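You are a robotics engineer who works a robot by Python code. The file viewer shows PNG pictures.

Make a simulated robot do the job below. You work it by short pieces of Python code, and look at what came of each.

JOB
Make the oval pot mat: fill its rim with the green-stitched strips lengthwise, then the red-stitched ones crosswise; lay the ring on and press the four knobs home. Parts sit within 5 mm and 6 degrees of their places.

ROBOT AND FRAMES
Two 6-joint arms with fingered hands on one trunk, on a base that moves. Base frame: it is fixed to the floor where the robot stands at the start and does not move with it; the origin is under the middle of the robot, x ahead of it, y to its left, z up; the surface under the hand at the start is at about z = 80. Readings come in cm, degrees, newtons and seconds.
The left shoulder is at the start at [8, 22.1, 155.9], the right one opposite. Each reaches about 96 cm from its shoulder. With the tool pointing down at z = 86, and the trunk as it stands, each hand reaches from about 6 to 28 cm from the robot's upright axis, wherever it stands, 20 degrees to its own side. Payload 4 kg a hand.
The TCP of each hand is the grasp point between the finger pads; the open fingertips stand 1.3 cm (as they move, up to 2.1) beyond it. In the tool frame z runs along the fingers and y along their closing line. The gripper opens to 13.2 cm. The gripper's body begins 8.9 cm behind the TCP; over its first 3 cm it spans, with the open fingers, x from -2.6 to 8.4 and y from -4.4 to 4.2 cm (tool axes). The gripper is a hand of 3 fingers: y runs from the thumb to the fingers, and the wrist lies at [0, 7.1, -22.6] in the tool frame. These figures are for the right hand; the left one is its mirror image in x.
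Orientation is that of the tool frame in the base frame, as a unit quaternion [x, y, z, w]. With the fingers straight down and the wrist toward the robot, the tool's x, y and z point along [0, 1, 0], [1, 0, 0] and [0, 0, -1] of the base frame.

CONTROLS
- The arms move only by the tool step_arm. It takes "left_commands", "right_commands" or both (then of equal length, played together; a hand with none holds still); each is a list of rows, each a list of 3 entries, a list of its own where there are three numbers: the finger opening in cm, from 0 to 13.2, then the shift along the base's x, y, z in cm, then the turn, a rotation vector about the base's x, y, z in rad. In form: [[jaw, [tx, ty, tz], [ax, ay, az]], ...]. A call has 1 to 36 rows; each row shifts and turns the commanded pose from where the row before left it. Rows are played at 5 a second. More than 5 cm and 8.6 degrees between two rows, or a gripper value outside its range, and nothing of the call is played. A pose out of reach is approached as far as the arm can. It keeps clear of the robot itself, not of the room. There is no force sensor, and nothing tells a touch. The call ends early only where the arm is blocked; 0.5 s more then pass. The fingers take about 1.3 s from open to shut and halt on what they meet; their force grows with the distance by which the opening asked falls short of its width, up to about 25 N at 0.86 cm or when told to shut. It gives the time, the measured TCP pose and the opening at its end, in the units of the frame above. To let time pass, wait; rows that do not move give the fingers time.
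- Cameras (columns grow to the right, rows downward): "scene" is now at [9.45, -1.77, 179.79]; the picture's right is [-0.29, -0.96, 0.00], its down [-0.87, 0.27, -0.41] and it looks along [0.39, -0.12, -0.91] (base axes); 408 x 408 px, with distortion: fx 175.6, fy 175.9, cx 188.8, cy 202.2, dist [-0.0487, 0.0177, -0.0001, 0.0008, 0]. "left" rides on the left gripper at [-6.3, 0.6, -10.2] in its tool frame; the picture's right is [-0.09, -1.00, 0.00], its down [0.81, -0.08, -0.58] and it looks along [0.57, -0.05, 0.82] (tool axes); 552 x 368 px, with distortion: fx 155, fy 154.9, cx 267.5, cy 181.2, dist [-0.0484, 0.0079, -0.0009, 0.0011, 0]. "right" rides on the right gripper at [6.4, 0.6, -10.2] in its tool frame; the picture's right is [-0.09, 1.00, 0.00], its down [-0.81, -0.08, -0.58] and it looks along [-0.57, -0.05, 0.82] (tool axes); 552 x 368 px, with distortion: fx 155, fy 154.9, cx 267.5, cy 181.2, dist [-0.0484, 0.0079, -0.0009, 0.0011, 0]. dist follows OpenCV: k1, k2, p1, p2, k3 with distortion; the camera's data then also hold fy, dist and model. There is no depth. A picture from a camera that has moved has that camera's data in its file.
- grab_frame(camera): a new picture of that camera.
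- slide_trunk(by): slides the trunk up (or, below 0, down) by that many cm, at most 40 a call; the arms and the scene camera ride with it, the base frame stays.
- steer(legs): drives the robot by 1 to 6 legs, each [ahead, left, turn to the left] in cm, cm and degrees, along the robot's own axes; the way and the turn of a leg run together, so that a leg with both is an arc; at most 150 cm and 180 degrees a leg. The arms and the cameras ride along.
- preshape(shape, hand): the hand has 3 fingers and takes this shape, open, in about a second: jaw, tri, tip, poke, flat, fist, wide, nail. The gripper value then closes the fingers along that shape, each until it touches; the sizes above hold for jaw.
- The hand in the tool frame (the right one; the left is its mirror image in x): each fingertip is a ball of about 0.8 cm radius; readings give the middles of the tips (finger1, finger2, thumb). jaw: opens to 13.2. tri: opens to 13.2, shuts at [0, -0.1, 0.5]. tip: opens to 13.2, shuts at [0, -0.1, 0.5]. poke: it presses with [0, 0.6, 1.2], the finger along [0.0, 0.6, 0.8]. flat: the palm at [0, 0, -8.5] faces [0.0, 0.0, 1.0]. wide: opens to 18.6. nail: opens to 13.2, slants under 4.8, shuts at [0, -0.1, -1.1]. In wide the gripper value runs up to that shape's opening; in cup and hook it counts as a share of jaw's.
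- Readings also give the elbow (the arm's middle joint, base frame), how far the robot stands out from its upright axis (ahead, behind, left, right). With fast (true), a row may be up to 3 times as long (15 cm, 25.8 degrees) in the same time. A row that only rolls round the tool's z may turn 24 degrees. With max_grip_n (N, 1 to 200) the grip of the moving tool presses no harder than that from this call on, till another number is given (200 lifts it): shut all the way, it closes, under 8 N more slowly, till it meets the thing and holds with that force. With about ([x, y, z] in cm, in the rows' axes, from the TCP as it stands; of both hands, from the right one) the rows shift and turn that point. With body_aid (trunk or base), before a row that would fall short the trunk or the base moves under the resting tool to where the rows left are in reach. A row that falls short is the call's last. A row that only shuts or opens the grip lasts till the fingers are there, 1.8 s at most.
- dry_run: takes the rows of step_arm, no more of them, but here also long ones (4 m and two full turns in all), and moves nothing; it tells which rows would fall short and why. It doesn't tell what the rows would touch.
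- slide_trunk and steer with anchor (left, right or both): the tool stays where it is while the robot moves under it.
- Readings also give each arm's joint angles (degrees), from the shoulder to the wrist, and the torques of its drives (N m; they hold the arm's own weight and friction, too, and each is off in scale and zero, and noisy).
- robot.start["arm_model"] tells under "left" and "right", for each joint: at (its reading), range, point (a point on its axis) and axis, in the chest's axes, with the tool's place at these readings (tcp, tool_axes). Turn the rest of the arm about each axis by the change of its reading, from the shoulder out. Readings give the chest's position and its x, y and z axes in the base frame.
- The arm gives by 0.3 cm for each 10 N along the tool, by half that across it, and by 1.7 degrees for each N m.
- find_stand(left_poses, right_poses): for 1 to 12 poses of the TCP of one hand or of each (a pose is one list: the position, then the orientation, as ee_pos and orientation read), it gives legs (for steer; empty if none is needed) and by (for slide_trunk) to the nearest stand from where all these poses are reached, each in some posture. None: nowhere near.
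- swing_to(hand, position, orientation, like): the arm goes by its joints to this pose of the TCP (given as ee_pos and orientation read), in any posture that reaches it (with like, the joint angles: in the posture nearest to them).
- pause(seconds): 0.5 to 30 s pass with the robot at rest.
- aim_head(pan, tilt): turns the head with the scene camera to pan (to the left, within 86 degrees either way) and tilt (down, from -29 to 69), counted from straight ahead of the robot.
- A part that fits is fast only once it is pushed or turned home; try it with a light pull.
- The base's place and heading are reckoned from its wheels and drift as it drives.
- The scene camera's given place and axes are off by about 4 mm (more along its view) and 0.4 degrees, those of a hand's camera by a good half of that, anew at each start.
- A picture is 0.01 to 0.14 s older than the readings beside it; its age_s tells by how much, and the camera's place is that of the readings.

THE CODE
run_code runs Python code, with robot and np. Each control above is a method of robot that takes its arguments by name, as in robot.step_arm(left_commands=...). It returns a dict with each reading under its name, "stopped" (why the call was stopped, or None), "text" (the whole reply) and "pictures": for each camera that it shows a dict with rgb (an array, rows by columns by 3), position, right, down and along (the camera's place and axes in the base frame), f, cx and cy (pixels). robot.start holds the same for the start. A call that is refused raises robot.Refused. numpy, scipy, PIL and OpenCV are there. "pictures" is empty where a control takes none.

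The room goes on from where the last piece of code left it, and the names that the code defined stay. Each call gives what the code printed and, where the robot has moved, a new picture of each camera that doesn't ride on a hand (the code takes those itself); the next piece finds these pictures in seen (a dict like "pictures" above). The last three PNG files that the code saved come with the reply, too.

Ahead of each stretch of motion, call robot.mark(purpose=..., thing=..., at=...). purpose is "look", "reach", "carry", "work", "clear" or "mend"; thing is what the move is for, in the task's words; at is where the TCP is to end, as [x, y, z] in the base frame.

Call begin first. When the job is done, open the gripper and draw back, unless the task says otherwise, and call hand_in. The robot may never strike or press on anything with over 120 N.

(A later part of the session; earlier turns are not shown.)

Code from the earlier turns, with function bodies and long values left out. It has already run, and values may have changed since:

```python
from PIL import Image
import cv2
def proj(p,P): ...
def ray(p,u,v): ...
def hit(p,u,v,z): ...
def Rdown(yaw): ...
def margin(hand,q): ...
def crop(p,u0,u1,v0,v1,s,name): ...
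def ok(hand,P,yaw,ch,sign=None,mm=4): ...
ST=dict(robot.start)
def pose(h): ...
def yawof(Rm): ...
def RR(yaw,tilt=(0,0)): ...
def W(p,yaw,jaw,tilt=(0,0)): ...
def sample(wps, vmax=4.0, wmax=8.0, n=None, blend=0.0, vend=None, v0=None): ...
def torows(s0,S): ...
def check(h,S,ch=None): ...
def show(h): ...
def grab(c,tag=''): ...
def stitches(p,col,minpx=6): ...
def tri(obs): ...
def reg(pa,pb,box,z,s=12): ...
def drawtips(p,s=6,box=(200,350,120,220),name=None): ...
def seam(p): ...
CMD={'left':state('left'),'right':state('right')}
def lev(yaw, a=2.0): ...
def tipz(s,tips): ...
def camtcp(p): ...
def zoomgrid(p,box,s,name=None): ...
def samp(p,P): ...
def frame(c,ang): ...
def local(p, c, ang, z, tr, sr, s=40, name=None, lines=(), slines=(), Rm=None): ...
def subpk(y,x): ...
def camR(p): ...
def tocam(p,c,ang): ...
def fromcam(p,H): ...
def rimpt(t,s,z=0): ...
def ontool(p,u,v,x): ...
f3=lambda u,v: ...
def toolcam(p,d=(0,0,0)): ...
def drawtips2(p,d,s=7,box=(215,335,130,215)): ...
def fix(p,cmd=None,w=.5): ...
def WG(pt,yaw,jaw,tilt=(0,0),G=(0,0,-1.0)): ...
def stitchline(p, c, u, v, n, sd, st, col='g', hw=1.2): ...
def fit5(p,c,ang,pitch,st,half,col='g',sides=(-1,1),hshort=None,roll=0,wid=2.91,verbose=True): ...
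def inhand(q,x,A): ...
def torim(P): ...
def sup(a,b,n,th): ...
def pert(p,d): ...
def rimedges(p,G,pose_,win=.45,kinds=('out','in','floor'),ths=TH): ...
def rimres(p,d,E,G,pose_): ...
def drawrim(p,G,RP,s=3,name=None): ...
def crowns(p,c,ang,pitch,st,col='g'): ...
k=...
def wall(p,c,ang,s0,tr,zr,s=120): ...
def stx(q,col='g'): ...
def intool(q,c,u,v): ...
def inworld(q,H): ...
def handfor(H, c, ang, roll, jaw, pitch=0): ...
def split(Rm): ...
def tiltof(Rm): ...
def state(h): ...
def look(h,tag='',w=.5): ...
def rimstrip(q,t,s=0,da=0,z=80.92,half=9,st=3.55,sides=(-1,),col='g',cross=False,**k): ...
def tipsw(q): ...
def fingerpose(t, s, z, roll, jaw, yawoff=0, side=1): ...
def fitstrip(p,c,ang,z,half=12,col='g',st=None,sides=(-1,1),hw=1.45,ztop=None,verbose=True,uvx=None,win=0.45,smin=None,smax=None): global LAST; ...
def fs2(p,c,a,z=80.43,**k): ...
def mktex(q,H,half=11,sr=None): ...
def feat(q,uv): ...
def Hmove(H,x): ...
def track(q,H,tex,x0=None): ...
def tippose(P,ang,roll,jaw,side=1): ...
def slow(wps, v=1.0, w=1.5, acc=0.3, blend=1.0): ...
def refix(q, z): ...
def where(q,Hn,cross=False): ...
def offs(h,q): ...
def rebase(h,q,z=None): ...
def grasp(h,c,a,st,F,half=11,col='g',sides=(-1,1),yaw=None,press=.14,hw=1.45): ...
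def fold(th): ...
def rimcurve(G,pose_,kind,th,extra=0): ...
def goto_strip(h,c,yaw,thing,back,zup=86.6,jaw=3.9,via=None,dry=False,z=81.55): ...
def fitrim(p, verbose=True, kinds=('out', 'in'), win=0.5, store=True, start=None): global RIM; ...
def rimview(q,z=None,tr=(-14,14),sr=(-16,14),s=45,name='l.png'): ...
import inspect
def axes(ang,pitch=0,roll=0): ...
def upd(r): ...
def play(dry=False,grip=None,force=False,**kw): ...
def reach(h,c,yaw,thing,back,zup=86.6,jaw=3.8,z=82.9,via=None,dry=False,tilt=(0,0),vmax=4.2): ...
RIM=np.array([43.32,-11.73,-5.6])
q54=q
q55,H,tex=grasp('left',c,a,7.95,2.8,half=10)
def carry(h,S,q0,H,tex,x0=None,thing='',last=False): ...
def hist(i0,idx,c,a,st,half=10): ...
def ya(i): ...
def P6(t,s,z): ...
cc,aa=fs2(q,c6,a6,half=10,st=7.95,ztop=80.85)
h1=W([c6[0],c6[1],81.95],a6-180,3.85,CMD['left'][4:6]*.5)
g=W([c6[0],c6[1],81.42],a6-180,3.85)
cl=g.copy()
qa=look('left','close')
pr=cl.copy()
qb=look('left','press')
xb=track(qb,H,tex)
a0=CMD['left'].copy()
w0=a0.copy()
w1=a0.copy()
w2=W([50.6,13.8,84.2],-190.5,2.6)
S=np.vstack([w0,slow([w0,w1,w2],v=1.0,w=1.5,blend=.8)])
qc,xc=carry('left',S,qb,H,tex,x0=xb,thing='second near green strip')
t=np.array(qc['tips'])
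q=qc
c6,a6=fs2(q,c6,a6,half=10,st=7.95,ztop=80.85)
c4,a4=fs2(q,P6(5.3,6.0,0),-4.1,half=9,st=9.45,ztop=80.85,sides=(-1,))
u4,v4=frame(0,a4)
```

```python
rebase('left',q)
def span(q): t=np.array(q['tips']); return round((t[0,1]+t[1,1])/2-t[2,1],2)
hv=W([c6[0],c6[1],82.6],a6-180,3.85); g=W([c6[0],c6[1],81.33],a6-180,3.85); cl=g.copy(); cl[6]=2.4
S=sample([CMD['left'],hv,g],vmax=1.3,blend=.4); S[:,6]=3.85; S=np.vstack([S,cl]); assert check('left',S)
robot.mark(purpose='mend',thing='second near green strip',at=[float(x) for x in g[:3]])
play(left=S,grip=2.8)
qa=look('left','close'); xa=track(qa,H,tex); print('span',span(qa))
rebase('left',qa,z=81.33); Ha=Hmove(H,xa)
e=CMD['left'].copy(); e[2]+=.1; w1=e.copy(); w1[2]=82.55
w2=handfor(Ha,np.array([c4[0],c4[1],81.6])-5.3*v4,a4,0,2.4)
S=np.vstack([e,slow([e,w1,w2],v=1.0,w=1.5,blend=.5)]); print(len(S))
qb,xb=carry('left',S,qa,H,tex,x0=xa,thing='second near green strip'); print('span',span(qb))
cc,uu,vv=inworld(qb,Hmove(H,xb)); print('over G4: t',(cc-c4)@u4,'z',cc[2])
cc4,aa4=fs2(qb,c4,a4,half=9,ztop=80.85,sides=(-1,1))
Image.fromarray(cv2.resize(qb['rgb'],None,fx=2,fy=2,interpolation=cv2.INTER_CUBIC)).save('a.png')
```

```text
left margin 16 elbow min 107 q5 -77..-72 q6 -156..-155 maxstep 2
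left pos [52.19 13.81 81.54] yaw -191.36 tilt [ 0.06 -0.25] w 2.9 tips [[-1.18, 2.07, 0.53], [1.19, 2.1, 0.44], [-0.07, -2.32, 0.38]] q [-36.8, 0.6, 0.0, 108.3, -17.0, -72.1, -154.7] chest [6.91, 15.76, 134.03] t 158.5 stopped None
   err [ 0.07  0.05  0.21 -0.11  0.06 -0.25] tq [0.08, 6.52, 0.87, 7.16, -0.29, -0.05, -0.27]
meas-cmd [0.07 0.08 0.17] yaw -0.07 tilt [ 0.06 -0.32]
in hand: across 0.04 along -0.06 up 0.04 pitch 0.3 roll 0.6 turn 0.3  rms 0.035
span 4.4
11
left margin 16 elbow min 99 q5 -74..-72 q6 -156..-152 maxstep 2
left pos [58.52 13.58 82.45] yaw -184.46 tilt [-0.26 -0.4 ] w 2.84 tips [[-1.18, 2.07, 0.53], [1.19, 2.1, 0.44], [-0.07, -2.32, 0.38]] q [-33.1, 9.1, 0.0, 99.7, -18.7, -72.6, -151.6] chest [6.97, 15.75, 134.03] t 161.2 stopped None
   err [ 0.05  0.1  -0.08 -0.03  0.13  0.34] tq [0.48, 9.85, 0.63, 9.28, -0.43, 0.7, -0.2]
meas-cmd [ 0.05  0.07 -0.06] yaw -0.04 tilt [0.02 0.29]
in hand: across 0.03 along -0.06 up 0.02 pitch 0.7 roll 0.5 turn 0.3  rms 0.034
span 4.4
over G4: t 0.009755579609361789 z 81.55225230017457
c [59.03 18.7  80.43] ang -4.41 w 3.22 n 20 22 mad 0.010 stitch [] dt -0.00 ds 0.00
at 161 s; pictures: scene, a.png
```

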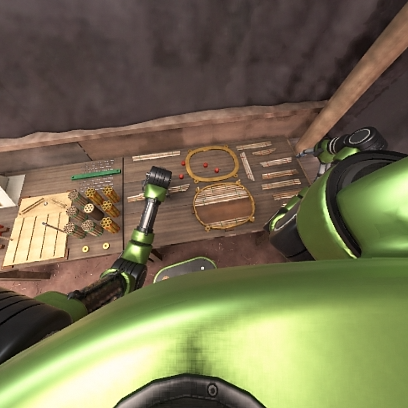

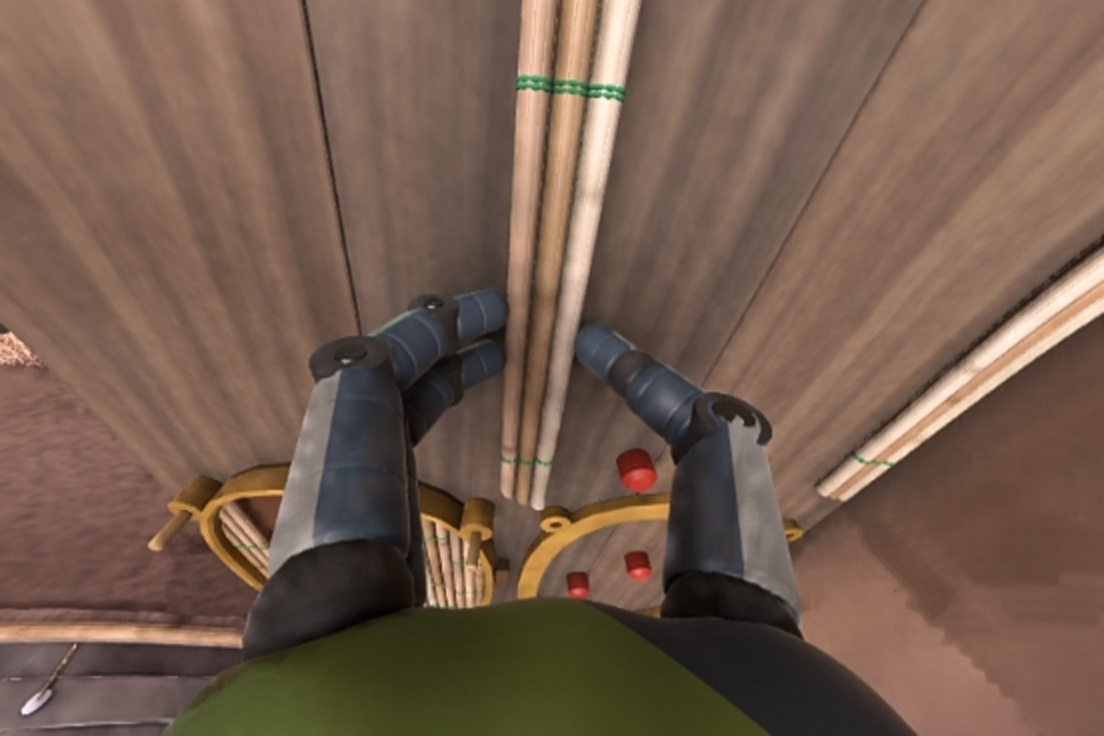

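```python
d=CMD['left'].copy(); d1=d.copy(); d1[2]-=.4; d2=d.copy(); d2[2]-=.8
robot.mark(purpose='mend',thing='second near green strip',at=[float(x) for x in d2[:3]])
play(left=np.array([d1,d2]))
qc=look('left','deep'); xc=track(qc,H,tex,xb+[0,0,.4,0,0,0]); print('span',span(qc)); where(qc,Hmove(H,xc))
Image.fromarray(np.hstack([crop(p,215,335,130,215,5,None) for p in (qb,qc)])).save('a.png')
```

```text
left pos [58.48 13.62 81.79] yaw -184.46 tilt [-0.34 -0.47] w 2.83 tips [[-1.18, 2.07, 0.53], [1.19, 2.1, 0.44], [-0.07, -2.32, 0.38]] q [-33.0, 9.0, 0.0, 98.8, -18.8, -71.5, -151.2] chest [6.96, 15.75, 134.03] t 162.0 stopped None
   err [ 0.01  0.14  0.06 -0.03  0.05  0.27] tq [0.79, 8.21, 0.74, 8.19, -0.37, 0.55, -0.18]
meas-cmd [-0.04  0.05  0.1 ] yaw -0.07 tilt [-0.04  0.2 ]
in hand: across 0.03 along -0.05 up 0.67 pitch 0.7 roll 0.9 turn 0.4  rms 0.035
span 4.4
held part: t,s [12.64 26.56] z 81.49 turn 1.28 roll -0.5 pitch 0.3
at 162 s; pictures: scene, a.png
```

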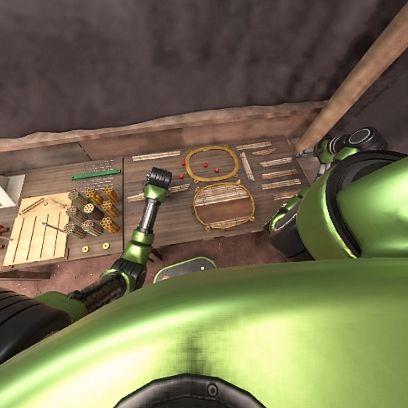

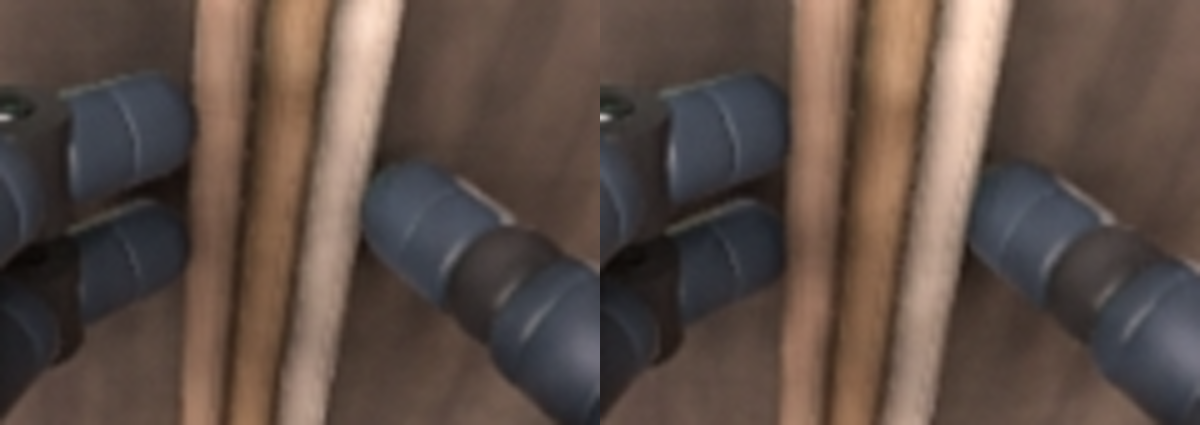

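```python
rebase('left',qc)
a0=CMD['left'].copy(); w1=a0.copy(); w1[2]+=1.6; w2=W([51.5,12.5,84.2],-185.3,2.4)
S=slow([a0,w1,w2],v=1.6,w=2,blend=1.0); print(len(S))
qd,xd=carry('left',S,qc,H,tex,x0=xc,thing='second near green strip'); print('span',span(qd))
Image.fromarray(cv2.resize(qd['rgb'],None,fx=2,fy=2,interpolation=cv2.INTER_CUBIC)).save('a.png')
c4n,a4n=fs2(qd,c4,a4,half=9,st=9.45,ztop=80.85,sides=(-1,))
```

```text
8
left margin 20 elbow min 98 q5 -79..-72 q6 -152..-148 maxstep 2
left pos [51.44 12.37 84.1 ] yaw -184.94 tilt [0.09 0.24] w 2.85 tips [[-1.18, 2.07, 0.53], [1.19, 2.1, 0.44], [-0.07, -2.32, 0.38]] q [-39.9, 2.9, 0.0, 110.3, -21.8, -79.7, -147.7] chest [6.95, 15.75, 134.03] t 164.0 stopped None
   err [-0.06 -0.13 -0.1   0.36  0.09  0.24] tq [-0.27, 8.05, 0.81, 9.67, -0.48, 0.39, -0.13]
meas-cmd [-0.04 -0.1  -0.08] yaw 0.4 tilt [0.03 0.22]
in hand: across 0.03 along -0.06 up 0.68 pitch 1.1 roll 1.1 turn 0.3  rms 0.042
span 4.4
c [58.96 17.73 80.43] ang -4.15 w 2.90 n 25 0 mad 0.009 stitch [nan nan] dt -0.00 ds 0.00
at 164 s; pictures: scene, a.png
```

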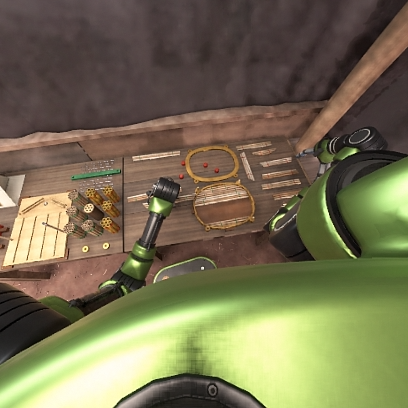

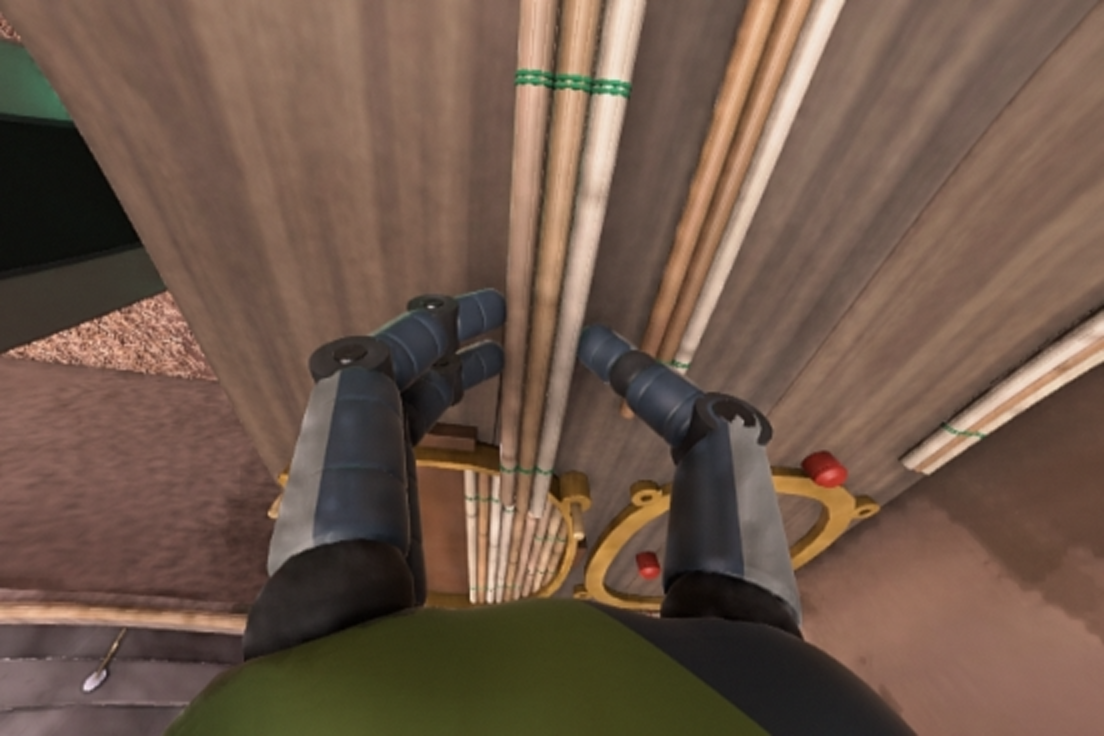

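```python
rebase('left',qd); Hd=Hmove(H,xd)
w1=handfor(Hd,rimpt(-2.6,13,83.7),RIM[2],-5,2.4); w2=handfor(Hd,rimpt(-5.3,0,83.3),RIM[2],-12,2.4)
S=slow([CMD['left'],w1,w2],v=2.4,w=3,blend=4); print(len(S),w2)
qe,xe=carry('left',S,qd,H,tex,x0=xd,thing='second near green strip'); print('span',span(qe))
qe=fitrim(qe,store=False); where(qe,Hmove(H,xe))
rimview(qe,z=82.2)
```

```text
14 [  38.05970571  -11.16822841   83.59420588 -185.61352489   -0.08077543
   10.82342072    2.4       ]
left margin 25 elbow min 82 q5 -90..-80 q6 -147..-122 maxstep 4
left pos [ 38.08 -11.15  83.5 ] yaw -185.70 tilt [ 0.06 11.05] w 2.85 tips [[-1.18, 2.07, 0.53], [1.19, 2.1, 0.44], [-0.07, -2.32, 0.38]] q [-66.9, 23.6, 0.0, 82.7, -24.7, -90.3, -122.1] chest [6.93, 15.6, 133.95] t 167.3 stopped None
   err [ 0.02  0.02 -0.09 -0.09  0.14  0.22] tq [0.3, 13.92, 0.81, 9.1, -0.37, 0.27, -0.08]
meas-cmd [-0.01 -0.03 -0.08] yaw -0.12 tilt [0.12 0.19]
in hand: across 0.03 along -0.03 up 0.58 pitch 0.3 roll 0.2 turn 0.2  rms 0.050
span 4.4
rim [ 43.29 -11.73  -5.61] moved [-0.03  0.   -0.01] cam dz, lean [ 0.06 -0.01 -0.01] n 93 sd [0.05 0.09 0.45 0.03] mad 0.06
held part: t,s [-5.32  0.  ] z 83.23 turn -0.13 roll -11.3 pitch -0.7
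at 167 s; pictures: scene, l.png
```

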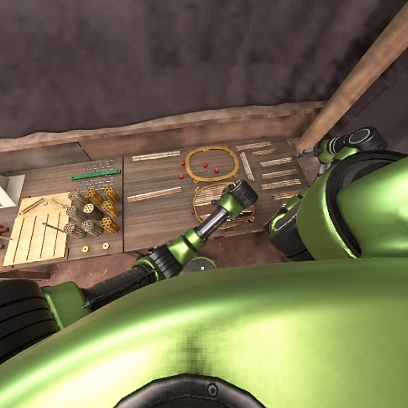

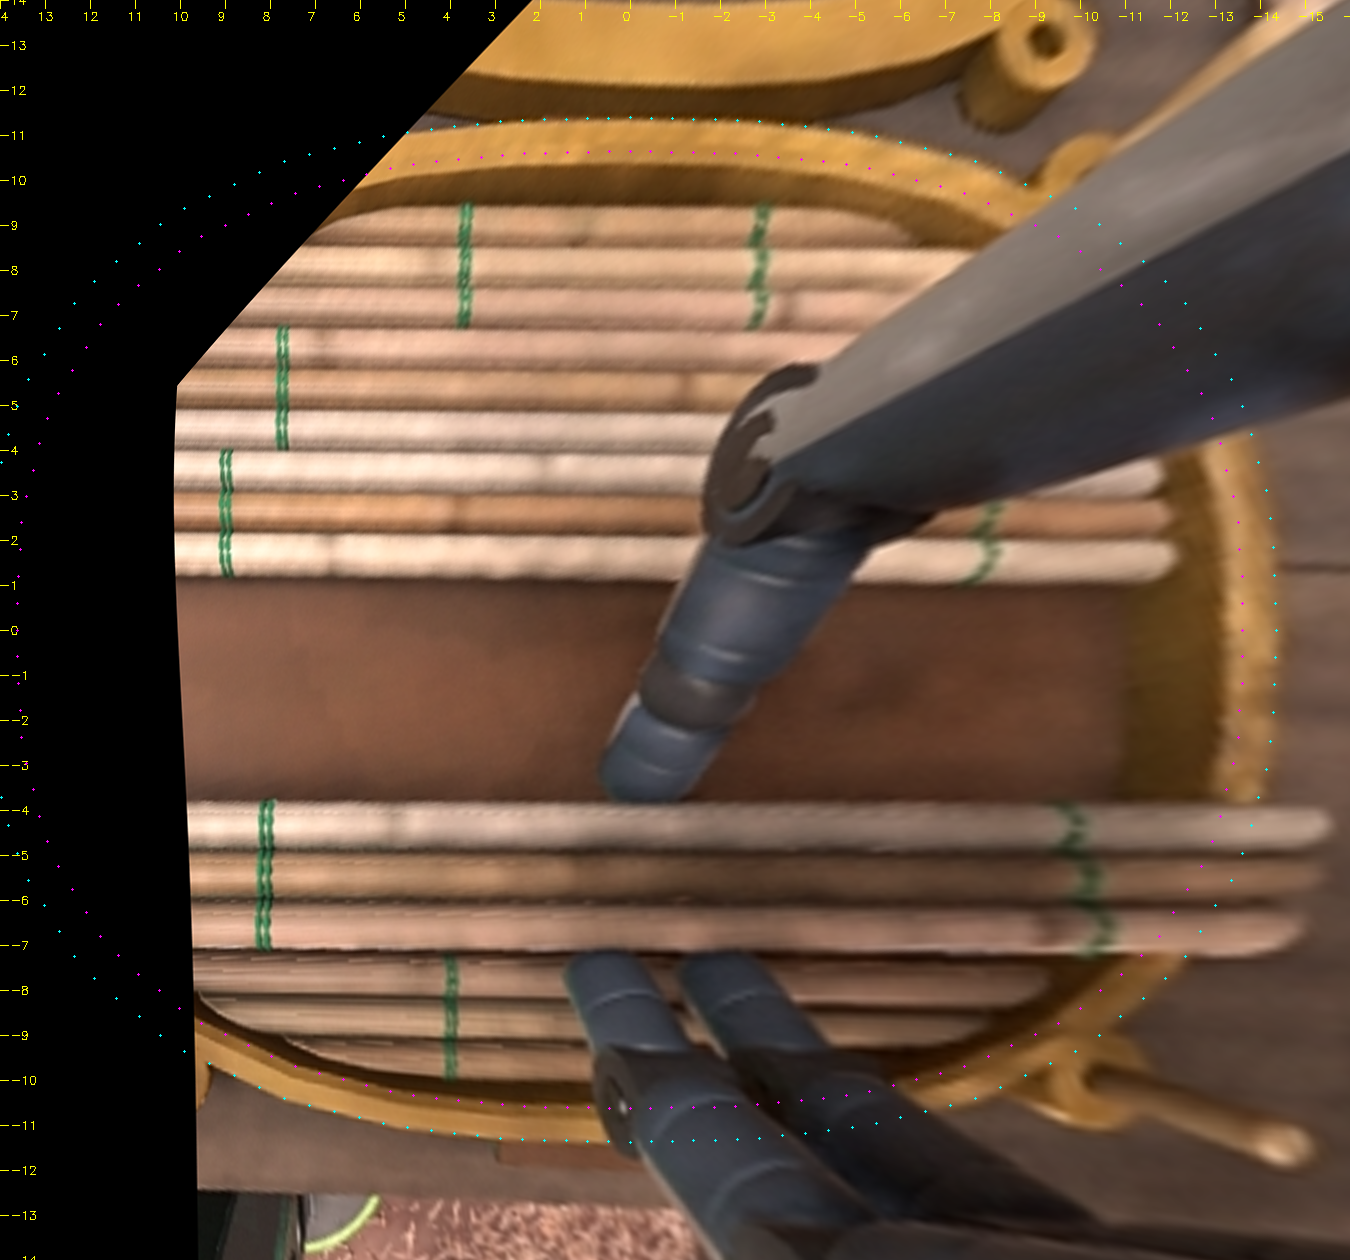

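```python
RIM=(RIM+qe['rim'])/2; rebase('left',qe); u,v=frame(0,RIM[2])
d=CMD['left'].copy(); d[2]-=(tipsw(qe)[2,2]-81.58); d1=(d+CMD['left'])/2; d1[2]-=.15; o=d.copy(); o[6]=3.7
p2=fingerpose(-3.85,0,81.5,-12,3.7,side=-1)
S=np.vstack([d1,d,o,sample([o,p2],vmax=.7)]); print(S.round(2)); assert check('left',S)
robot.mark(purpose='carry',thing='second near green strip',at=[float(x) for x in p2[:3]])
play(left=S)
q=fitrim(look('left','g6'),store=False); print([ (torim(t),round(t[2],2)) for t in tipsw(q)])
rimstrip(q,-6.1,0,half=9,st=7.95,sides=(1,))
rimview(q,z=80.95); qlast=q
```

```text
[[  38.06  -11.19   82.86 -185.69   -0.01   10.93    2.4 ]
 [  38.06  -11.19   82.4  -185.69   -0.01   10.93    2.4 ]
 [  38.06  -11.19   82.4  -185.69   -0.01   10.93    3.7 ]
 [  37.85  -11.17   82.41 -185.67    0.2    11.11    3.7 ]
 [  37.38  -11.14   82.43 -185.64    0.67   11.52    3.7 ]
 [  37.04  -11.11   82.45 -185.61    1.03   11.82    3.7 ]
 [  36.9   -11.1    82.46 -185.6     1.17   11.94    3.7 ]]
left margin 25 elbow min 81 q5 -90..-88 q6 -122..-122 maxstep 1
left pos [ 36.94 -11.21  82.31] yaw -185.54 tilt [ 1.05 11.64] w 3.82 tips [[-1.17, 2.54, 0.45], [1.16, 2.72, 0.55], [0.05, -2.75, 0.32]] q [-67.9, 23.6, 0.0, 81.0, -24.8, -90.3, -120.9] chest [6.93, 15.63, 133.95] t 169.8 stopped None
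   err [ 0.04 -0.11 -0.15  0.07 -0.12 -0.3 ] tq [-0.96, 12.33, 0.85, 8.75, -0.32, 0.09, -0.05]
meas-cmd [ 0.07 -0.07 -0.01] yaw 0.09 tilt [-0.09 -0.34]
rim [ 43.29 -11.69  -5.51] moved [-0.01  0.04  0.09] cam dz, lean [ 0.01 -0.    0.  ] n 92 sd [0.05 0.1  0.46 0.03] mad 0.07
[(array([-8.98,  1.14]), np.float64(82.54)), (array([-9.17, -1.19]), np.float64(82.48)), (array([-3.77, -0.08]), np.float64(81.6))]
c [ 37.24 -11.17  80.92] ang -5.99 w 2.90 n 0 31 mad 0.013 stitch [-7.96  7.96] dt -0.00 ds -0.00
   in rim: t,s [-6.09 -0.03] turn -0.38
at 170 s; pictures: scene, l.png
```

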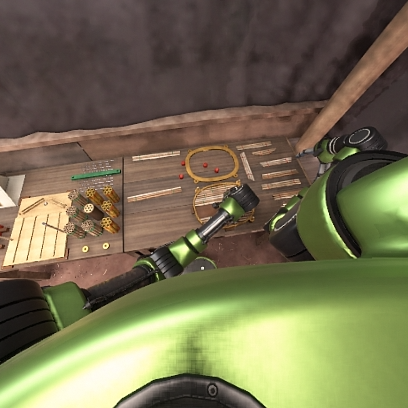

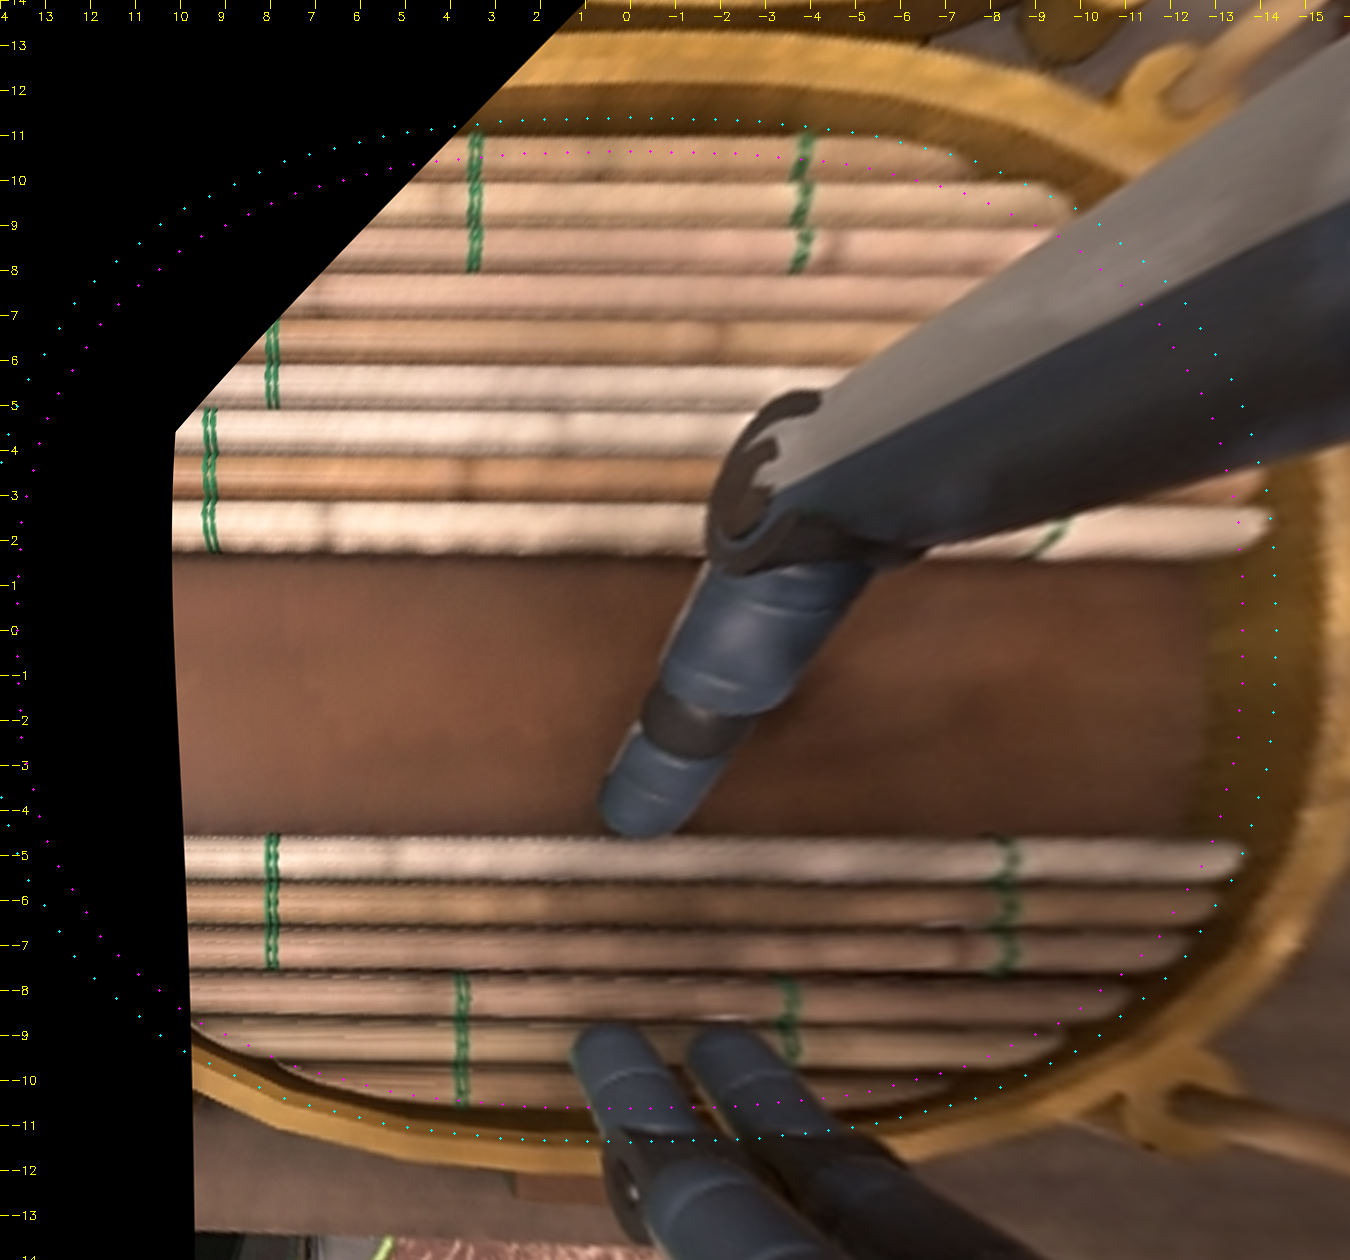

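```python
RIM=(RIM+q['rim'])/2; rebase('left',q)
c7,a7=np.array([82.33,12.69,80.43]),-8.72
local(q54,c7,a7,80.05,(-4,7),(-16,15),s=40,name='l.png',lines=(-1.45,1.45),slines=(-9.18,9.18))
reach('left',c7[:2],a7-180,'third near green strip',back=.4*u,jaw=3.7,zup=87.2,z=82.7,dry=True)
```

```text
[[  37.3  -11.2   83.5 -185.6    1.1   11.7    3.7]
 [  38.5  -10.6   84.7 -185.6    1.    10.2    3.7]
 [  41.5   -9.    86.9 -185.8    0.7    7.3    3.7]
 [  45.    -7.1   87.1 -186.1    0.6    6.3    3.7]
 [  48.6   -5.2   87.  -186.3    0.5    5.7    3.7]
 [  52.2   -3.3   86.8 -186.6    0.5    5.1    3.7]
 [  55.7   -1.4   86.7 -186.8    0.4    4.5    3.7]
 [  59.3    0.5   86.6 -187.1    0.4    3.9    3.7]
 [  62.9    2.4   86.5 -187.4    0.3    3.3    3.7]
 [  66.5    4.3   86.4 -187.6    0.3    2.7    3.7]
 [  70.     6.2   86.3 -187.9    0.2    2.1    3.7]
 [  73.6    8.1   86.2 -188.1    0.1    1.5    3.7]
 [  77.2   10.    86.1 -188.4    0.1    0.9    3.7]
 [  80.8   11.9   85.9 -188.6    0.     0.3    3.7]
 [  82.3   12.7   83.9 -188.7    0.     0.     3.7]
 [  82.3   12.7   82.7 -188.7    0.     0.     3.7]]
left margin 10 elbow min 27 q5 -92..-42 q6 -162..-122 maxstep 12
every row is in reach
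left fingertips at the last pose, as now bent (base frame): [[79.9, 14.3, 82.1], [79.5, 12.0, 82.1], [85.1, 12.3, 82.2]]
at 170 s; pictures: scene, l.png
```

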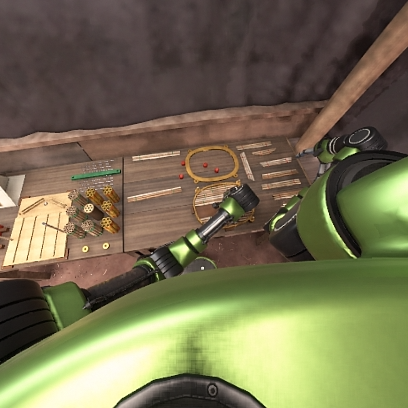

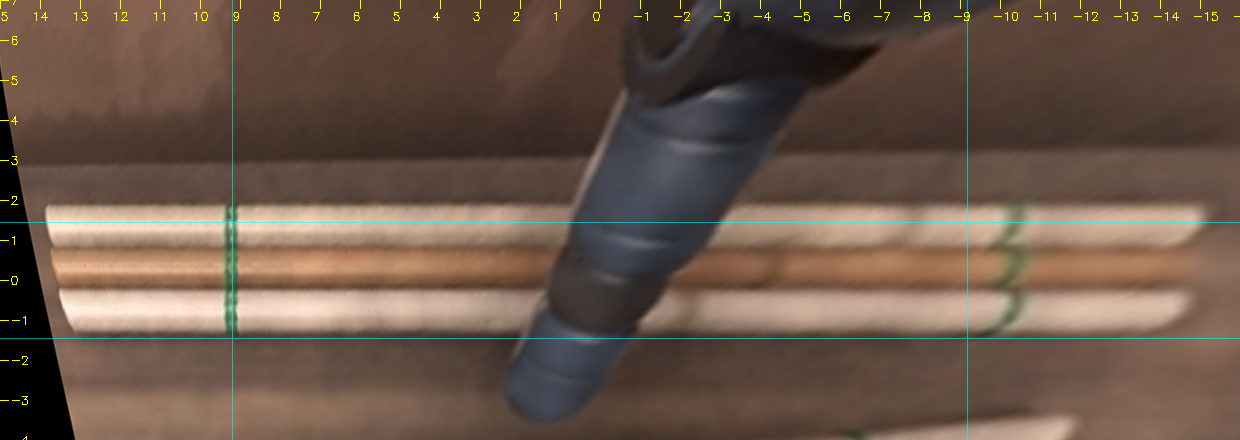

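```python
reach('left',c7[:2],a7-180,'third near green strip',back=.4*u,jaw=3.7,zup=87.6,z=82.6)
q=look('left','g7'); c7,a7=fs2(q,c7,a7,half=10,st=9.18,ztop=80.85); print(intool(q,c7,*frame(0,a7))[0])
Image.fromarray(cv2.resize(q['rgb'],None,fx=2,fy=2,interpolation=cv2.INTER_CUBIC)).save('a.png')
```

```text
left margin 9 elbow min 26 q5 -93..-41 q6 -163..-122 maxstep 12
left pos [77.13  9.77 86.25] yaw -188.76 tilt [0.17 0.15] w 3.84 tips [[-1.18, 2.71, 0.53], [1.16, 2.72, 0.55], [0.05, -2.75, 0.32]] q [-26.0, 40.4, 0.0, 57.8, -12.6, -60.3, -160.3] chest [6.96, 15.73, 133.92] t 173.2 stopped stopped in row 15 (left hand): the arm was blocked; the commanded pose is now the measured one
   err [-5.2  -2.92  3.65 -0.04  0.17  0.15] tq [1.85, 17.45, 0.36, 9.51, -0.35, 0.9, -0.18]
time_s: 173.2
left_ee_pos: [77.13, 9.77, 86.25]
left_orientation: [-0.651, 0.759, 0.002, 0.0]
left_width: 3.84
left_shape: jaw
left_fingertips: [[-1.18, 2.71, 0.53], [1.16, 2.72, 0.55], [0.05, -2.75, 0.32]]
left_joint angles: [-26.0, 40.4, 0.0, 57.8, -12.6, -60.3, -160.3]
left_joint torques: [1.85, 17.45, 0.36, 9.51, -0.35, 0.9, -0.18]
left_elbow: [39.12, 25.97, 107.75]
right_ee_pos: [42.98, -48.04, 96.09]
right_orientation: [-0.706, 0.708, 0.001, 0.001]
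right_width: 13.19
right_shape: jaw
right_fingertips: [[1.24, 7.41, 0.5], [-1.22, 7.39, 0.55], [0.05, -7.51, 0.39]]
right_joint angles: [63.4
Traceback (most recent call last):
  File "code101", line 1, in <module>
    reach('left',c7[:2],a7-180,'third near green strip',back=.4*u,jaw=3.7,zup=87.6,z=82.6)
    ~~~~~^^^^^^^^^^^^^^^^^^^^^^^^^^^^^^^^^^^^^^^^^^^^^^^^^^^^^^^^^^^^^^^^^^^^^^^^^^^^^^^^^
  File "code81", line 15, in reach
    assert check(h,S); play(**{h:S})
                       ~~~~^^^^^^^^^
  File "code78", line 15, in play
    if r['stopped'] or bad: print(r['text'][:600]); raise RuntimeError('move ended short')
                                                    ^^^^^^^^^^^^^^^^^^^^^^^^^^^^^^^^^^^^^^
RuntimeError: move ended short
at 173 s; pictures: scene
```

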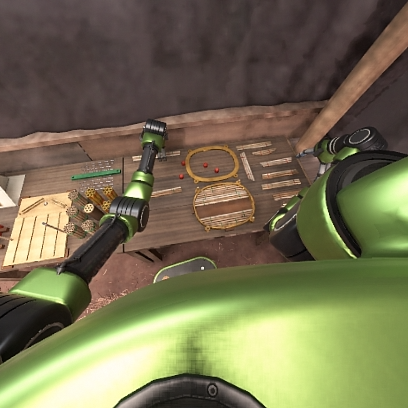

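```python
print(ST['text'][600:])
CMD['left'][6]=3.7
q=look('left','blocked'); qbl=q
Image.fromarray(cv2.resize(q['rgb'],None,fx=2.2,fy=2.2,interpolation=cv2.INTER_CUBIC)).save('a.png')
qr=look('right','blocked')
Image.fromarray(cv2.resize(qr['rgb'],None,fx=2.2,fy=2.2,interpolation=cv2.INTER_CUBIC)).save('r.png')
sc=robot.grab_frame(camera='scene')['pictures']['scene']; crop(sc,90,330,70,210,5,'s.png'); print(sc['position'])
```

```text
, 21.6, 0.0, 106.6, 36.4, -104.2, 133.7]
right_joint torques: [-0.52, 11.15, 0.6, 4.82, 0.34, 0.29, -0.14]
right_elbow: [22.45, -21.63, 100.48]
left joints allow a turn about the tool's z of: [10.0, -60.0]
trunk travel left (down, up): [-59.2, 24.8]
robot x, y, heading: [6.52, 15.93, 0.2]
stands out: [77.3, 29.0, 31.4, 72.8]
chest position: [6.96, 15.73, 133.92]
chest axes: [[1.0, 0.0006, -0.0017], [-0.0006, 1.0, 0.0018], [0.0017, -0.0018, 1.0]]
head pan, tilt: [-17.0, 65.4]
stopped in row 15 (left hand): the arm was blocked; the commanded pose is now the measured one
meas-cmd [0.   0.06 0.08] yaw 0.04 tilt [-0.01  0.04]
meas-cmd [ 0.01 -0.01  0.01] yaw -0.12 tilt [0.21 0.01]
[ 15.82  13.86 157.91]
at 173 s; pictures: a.png, r.png, s.png
```

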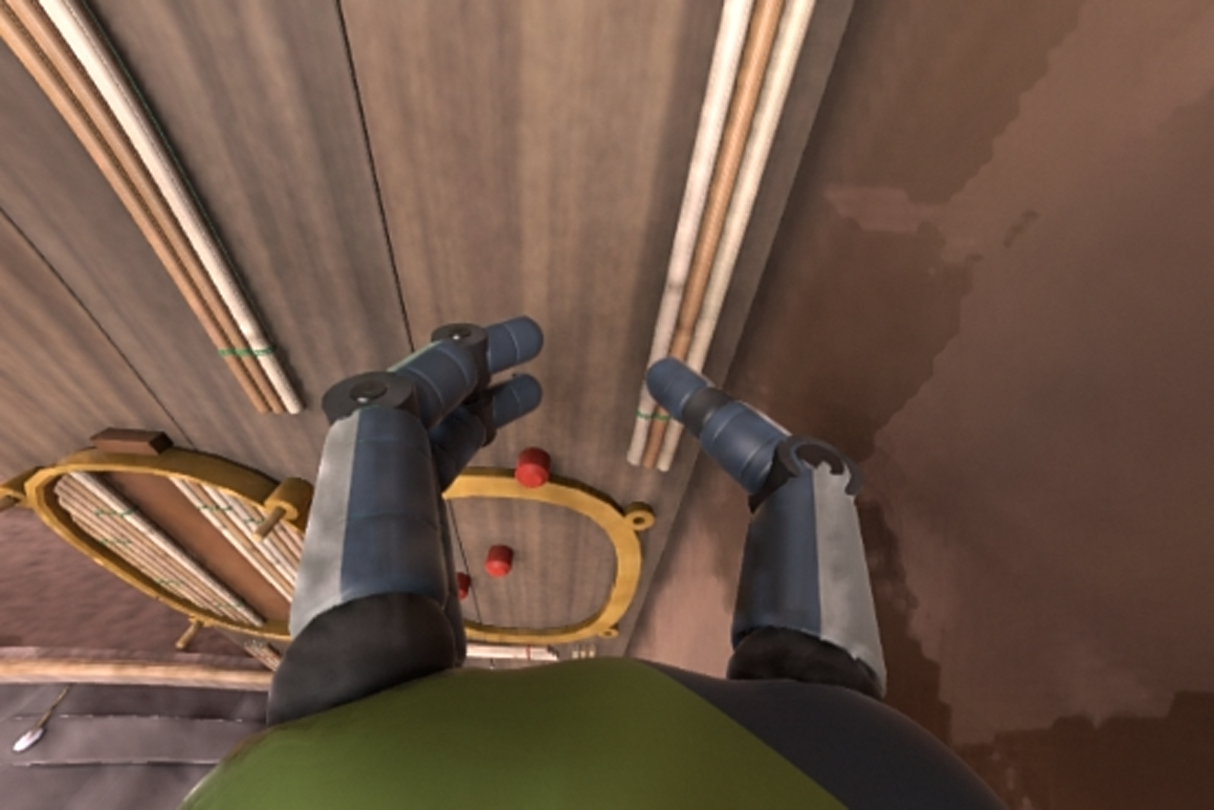

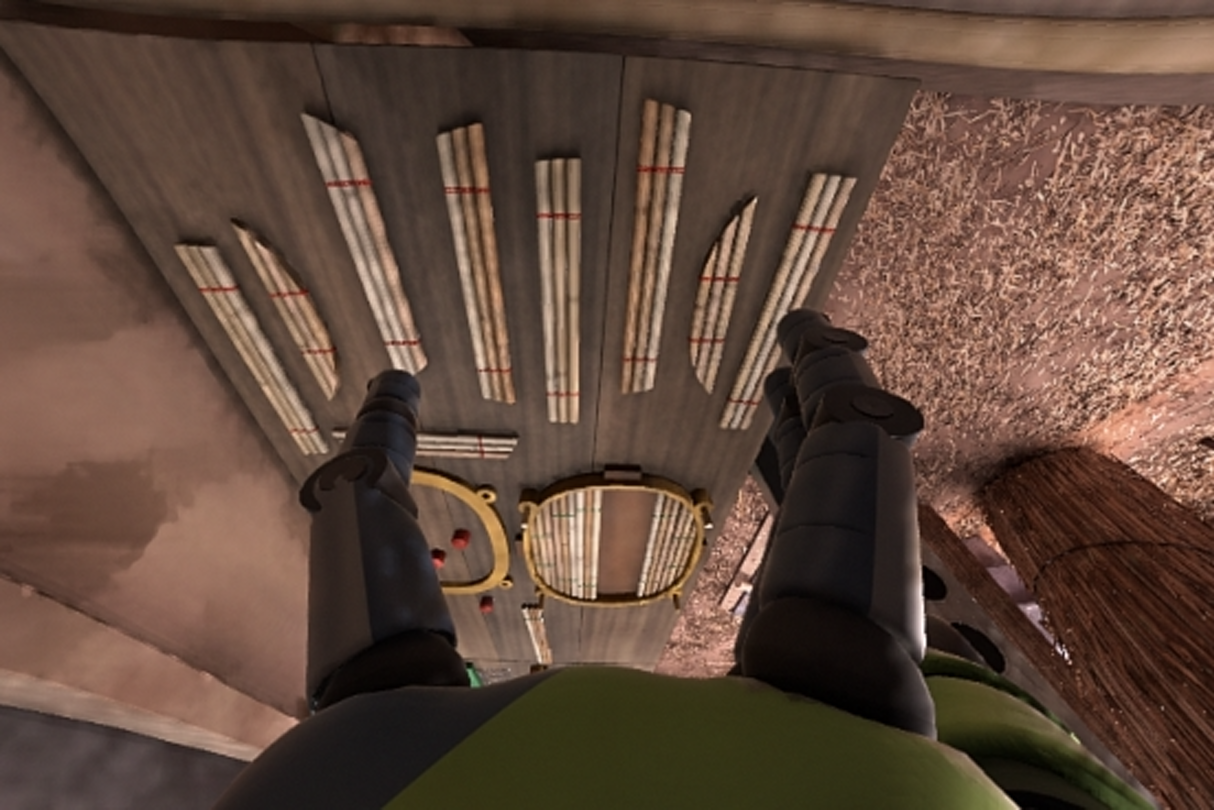

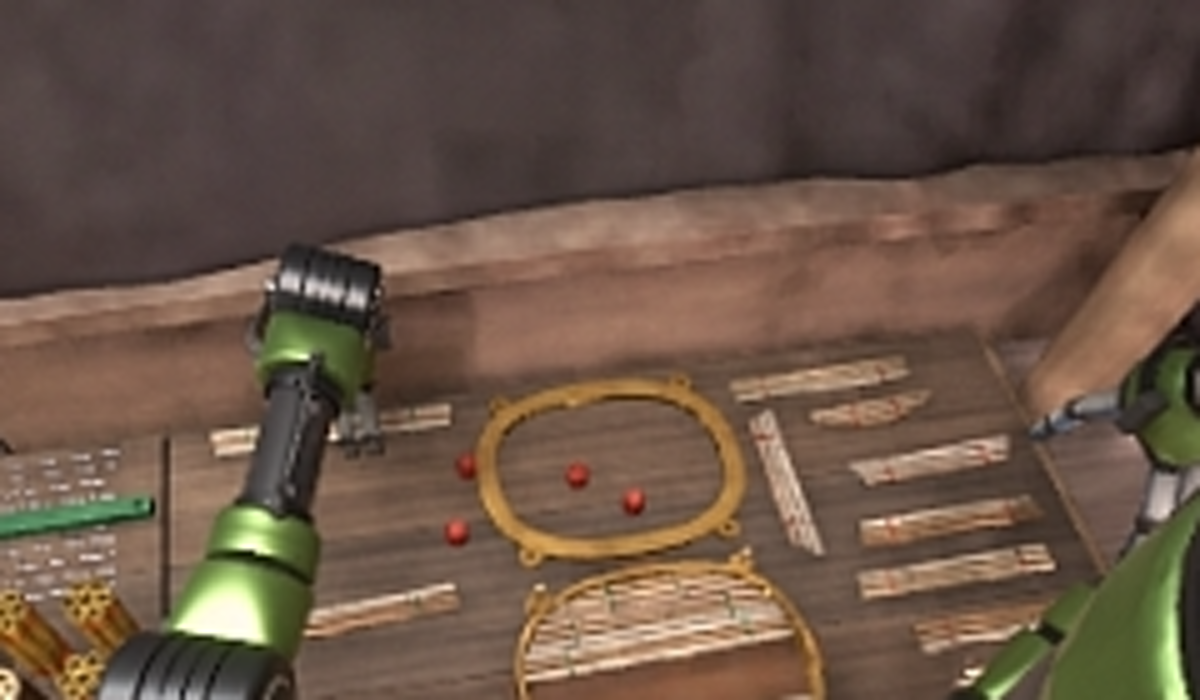

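```python
# table's far edge in qbl
E=np.array([hit(qbl,np.array([u_/2.2,v_/2.2]),80.05) for u_,v_ in [(851,5),(790,190),(735,360),(690,490),(635,650)]]); print(E.round(1))
k=np.polyfit(E[:,1],E[:,0],1); print(k,np.degrees(np.arctan(k[0])))
def wallview(p,d,y0=-25,y1=30,z0=75,z1=115,s=12):
    Y=y1-(np.arange(int((y1-y0)*s))+.5)/s; Z=z1-(np.arange(int((z1-z0)*s))+.5)/s
    P=np.stack(np.broadcast_arrays(np.polyval(k,Y)[None,:]+d,Y[None,:],Z[:,None]),-1)
    uv=np.nan_to_num(proj(p,P),nan=-99).astype(np.float32); im=cv2.remap(p['rgb'],uv[...,0],uv[...,1],cv2.INTER_CUBIC)
    for z in range(z0,z1,5): cv2.line(im,(0,int((z1-z)*s)),(10,int((z1-z)*s)),(255,255,0),1); cv2.putText(im,str(z),(12,int((z1-z)*s)+4),0,.4,(255,255,0),1)
    for y in range(y0,y1,5): cv2.putText(im,str(y),(int((y1-y)*s)-6,12),0,.4,(255,255,0),1)
    return im
for d in np.arange(-1,6,.5):
    A=[cv2.cvtColor(wallview(p,d,8,20,82,90),cv2.COLOR_RGB2GRAY).astype(float)[20:,40:] for p in (q55,qbl)]
    A=[cv2.GaussianBlur(a,(0,0),1.5)-cv2.GaussianBlur(a,(0,0),8) for a in A]; print(d,np.corrcoef(A[0].ravel(),A[1].ravel())[0,1].round(2),end='; ')
Image.fromarray(np.vstack([np.hstack([wallview(p,.5) for p in (q55,qbl)]),np.hstack([wallview(p,.5) for p in (sc,qr)])])).save('a.png')
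```

```text
Traceback (most recent call last):
  File "code103", line 2, in <module>
    E=np.array([hit(qbl,np.array([u_/2.2,v_/2.2]),80.05) for u_,v_ in [(851,5),(790,190),(735,360),(690,490),(635,650)]]); print(E.round(1))
                ~~~^^^^^^^^^^^^^^^^^^^^^^^^^^^^^^^^^^^^^
TypeError: hit() missing 1 required positional argument: 'z'
at 173 s; pictures: none, as the robot has not moved
```

```python
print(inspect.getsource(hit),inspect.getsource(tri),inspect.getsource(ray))
E=np.array([hit(qbl,u_/2.2,v_/2.2,80.05) for u_,v_ in [(851,5),(790,190),(735,360),(690,490),(635,650)]]); print(E.round(1))
k=np.polyfit(E[:,1],E[:,0],1); print(k,np.degrees(np.arctan(k[0])))
def wallview(p,d,y0=-25,y1=30,z0=75,z1=115,s=12):
    Y=y1-(np.arange(int((y1-y0)*s))+.5)/s; Z=z1-(np.arange(int((z1-z0)*s))+.5)/s
    P=np.stack(np.broadcast_arrays(np.polyval(k,Y)[None,:]+d,Y[None,:],Z[:,None]),-1)
    uv=np.nan_to_num(proj(p,P),nan=-99).astype(np.float32); im=cv2.remap(p['rgb'],uv[...,0],uv[...,1],cv2.INTER_CUBIC)
    for z in range(z0,z1,5): cv2.line(im,(0,int((z1-z)*s)),(10,int((z1-z)*s)),(255,255,0),1); cv2.putText(im,str(z),(12,int((z1-z)*s)+4),0,.4,(255,255,0),1)
    for y in range(y0,y1,5): cv2.putText(im,str(y),(int((y1-y)*s)-6,12),0,.4,(255,255,0),1)
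    return im
for d in np.arange(-1,8,.5):
    A=[cv2.cvtColor(wallview(p,d,8,20,74,88),cv2.COLOR_RGB2GRAY).astype(float)[20:,40:] for p in (q55,qbl)]
    A=[cv2.GaussianBlur(a,(0,0),1.5)-cv2.GaussianBlur(a,(0,0),8) for a in A]; print(d,np.corrcoef(A[0].ravel(),A[1].ravel())[0,1].round(2),end='; ')
Image.fromarray(np.vstack([np.hstack([wallview(p,2.5) for p in (q55,qbl)]),np.hstack([wallview(p,2.5) for p in (sc,qr)])])).save('a.png')
```

```text
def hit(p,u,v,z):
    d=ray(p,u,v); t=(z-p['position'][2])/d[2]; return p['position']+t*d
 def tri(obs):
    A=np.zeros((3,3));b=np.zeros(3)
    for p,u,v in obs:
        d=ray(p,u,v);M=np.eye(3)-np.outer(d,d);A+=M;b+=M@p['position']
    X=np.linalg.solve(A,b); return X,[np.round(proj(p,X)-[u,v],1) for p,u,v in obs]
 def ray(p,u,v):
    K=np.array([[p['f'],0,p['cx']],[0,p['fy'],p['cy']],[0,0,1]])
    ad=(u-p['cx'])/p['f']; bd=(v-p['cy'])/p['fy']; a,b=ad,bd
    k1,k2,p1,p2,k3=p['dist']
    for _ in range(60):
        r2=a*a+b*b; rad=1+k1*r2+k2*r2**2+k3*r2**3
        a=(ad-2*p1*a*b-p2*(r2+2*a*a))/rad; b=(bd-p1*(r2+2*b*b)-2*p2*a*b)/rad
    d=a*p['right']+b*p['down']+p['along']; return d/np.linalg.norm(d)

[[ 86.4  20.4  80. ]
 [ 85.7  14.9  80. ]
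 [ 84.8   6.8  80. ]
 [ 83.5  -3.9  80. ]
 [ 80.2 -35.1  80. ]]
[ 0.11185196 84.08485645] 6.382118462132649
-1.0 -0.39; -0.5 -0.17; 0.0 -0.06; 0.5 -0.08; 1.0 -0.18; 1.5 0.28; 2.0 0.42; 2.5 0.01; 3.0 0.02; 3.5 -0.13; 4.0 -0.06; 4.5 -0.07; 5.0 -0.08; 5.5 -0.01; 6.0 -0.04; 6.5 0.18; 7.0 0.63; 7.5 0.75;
at 173 s; pictures: a.png
```

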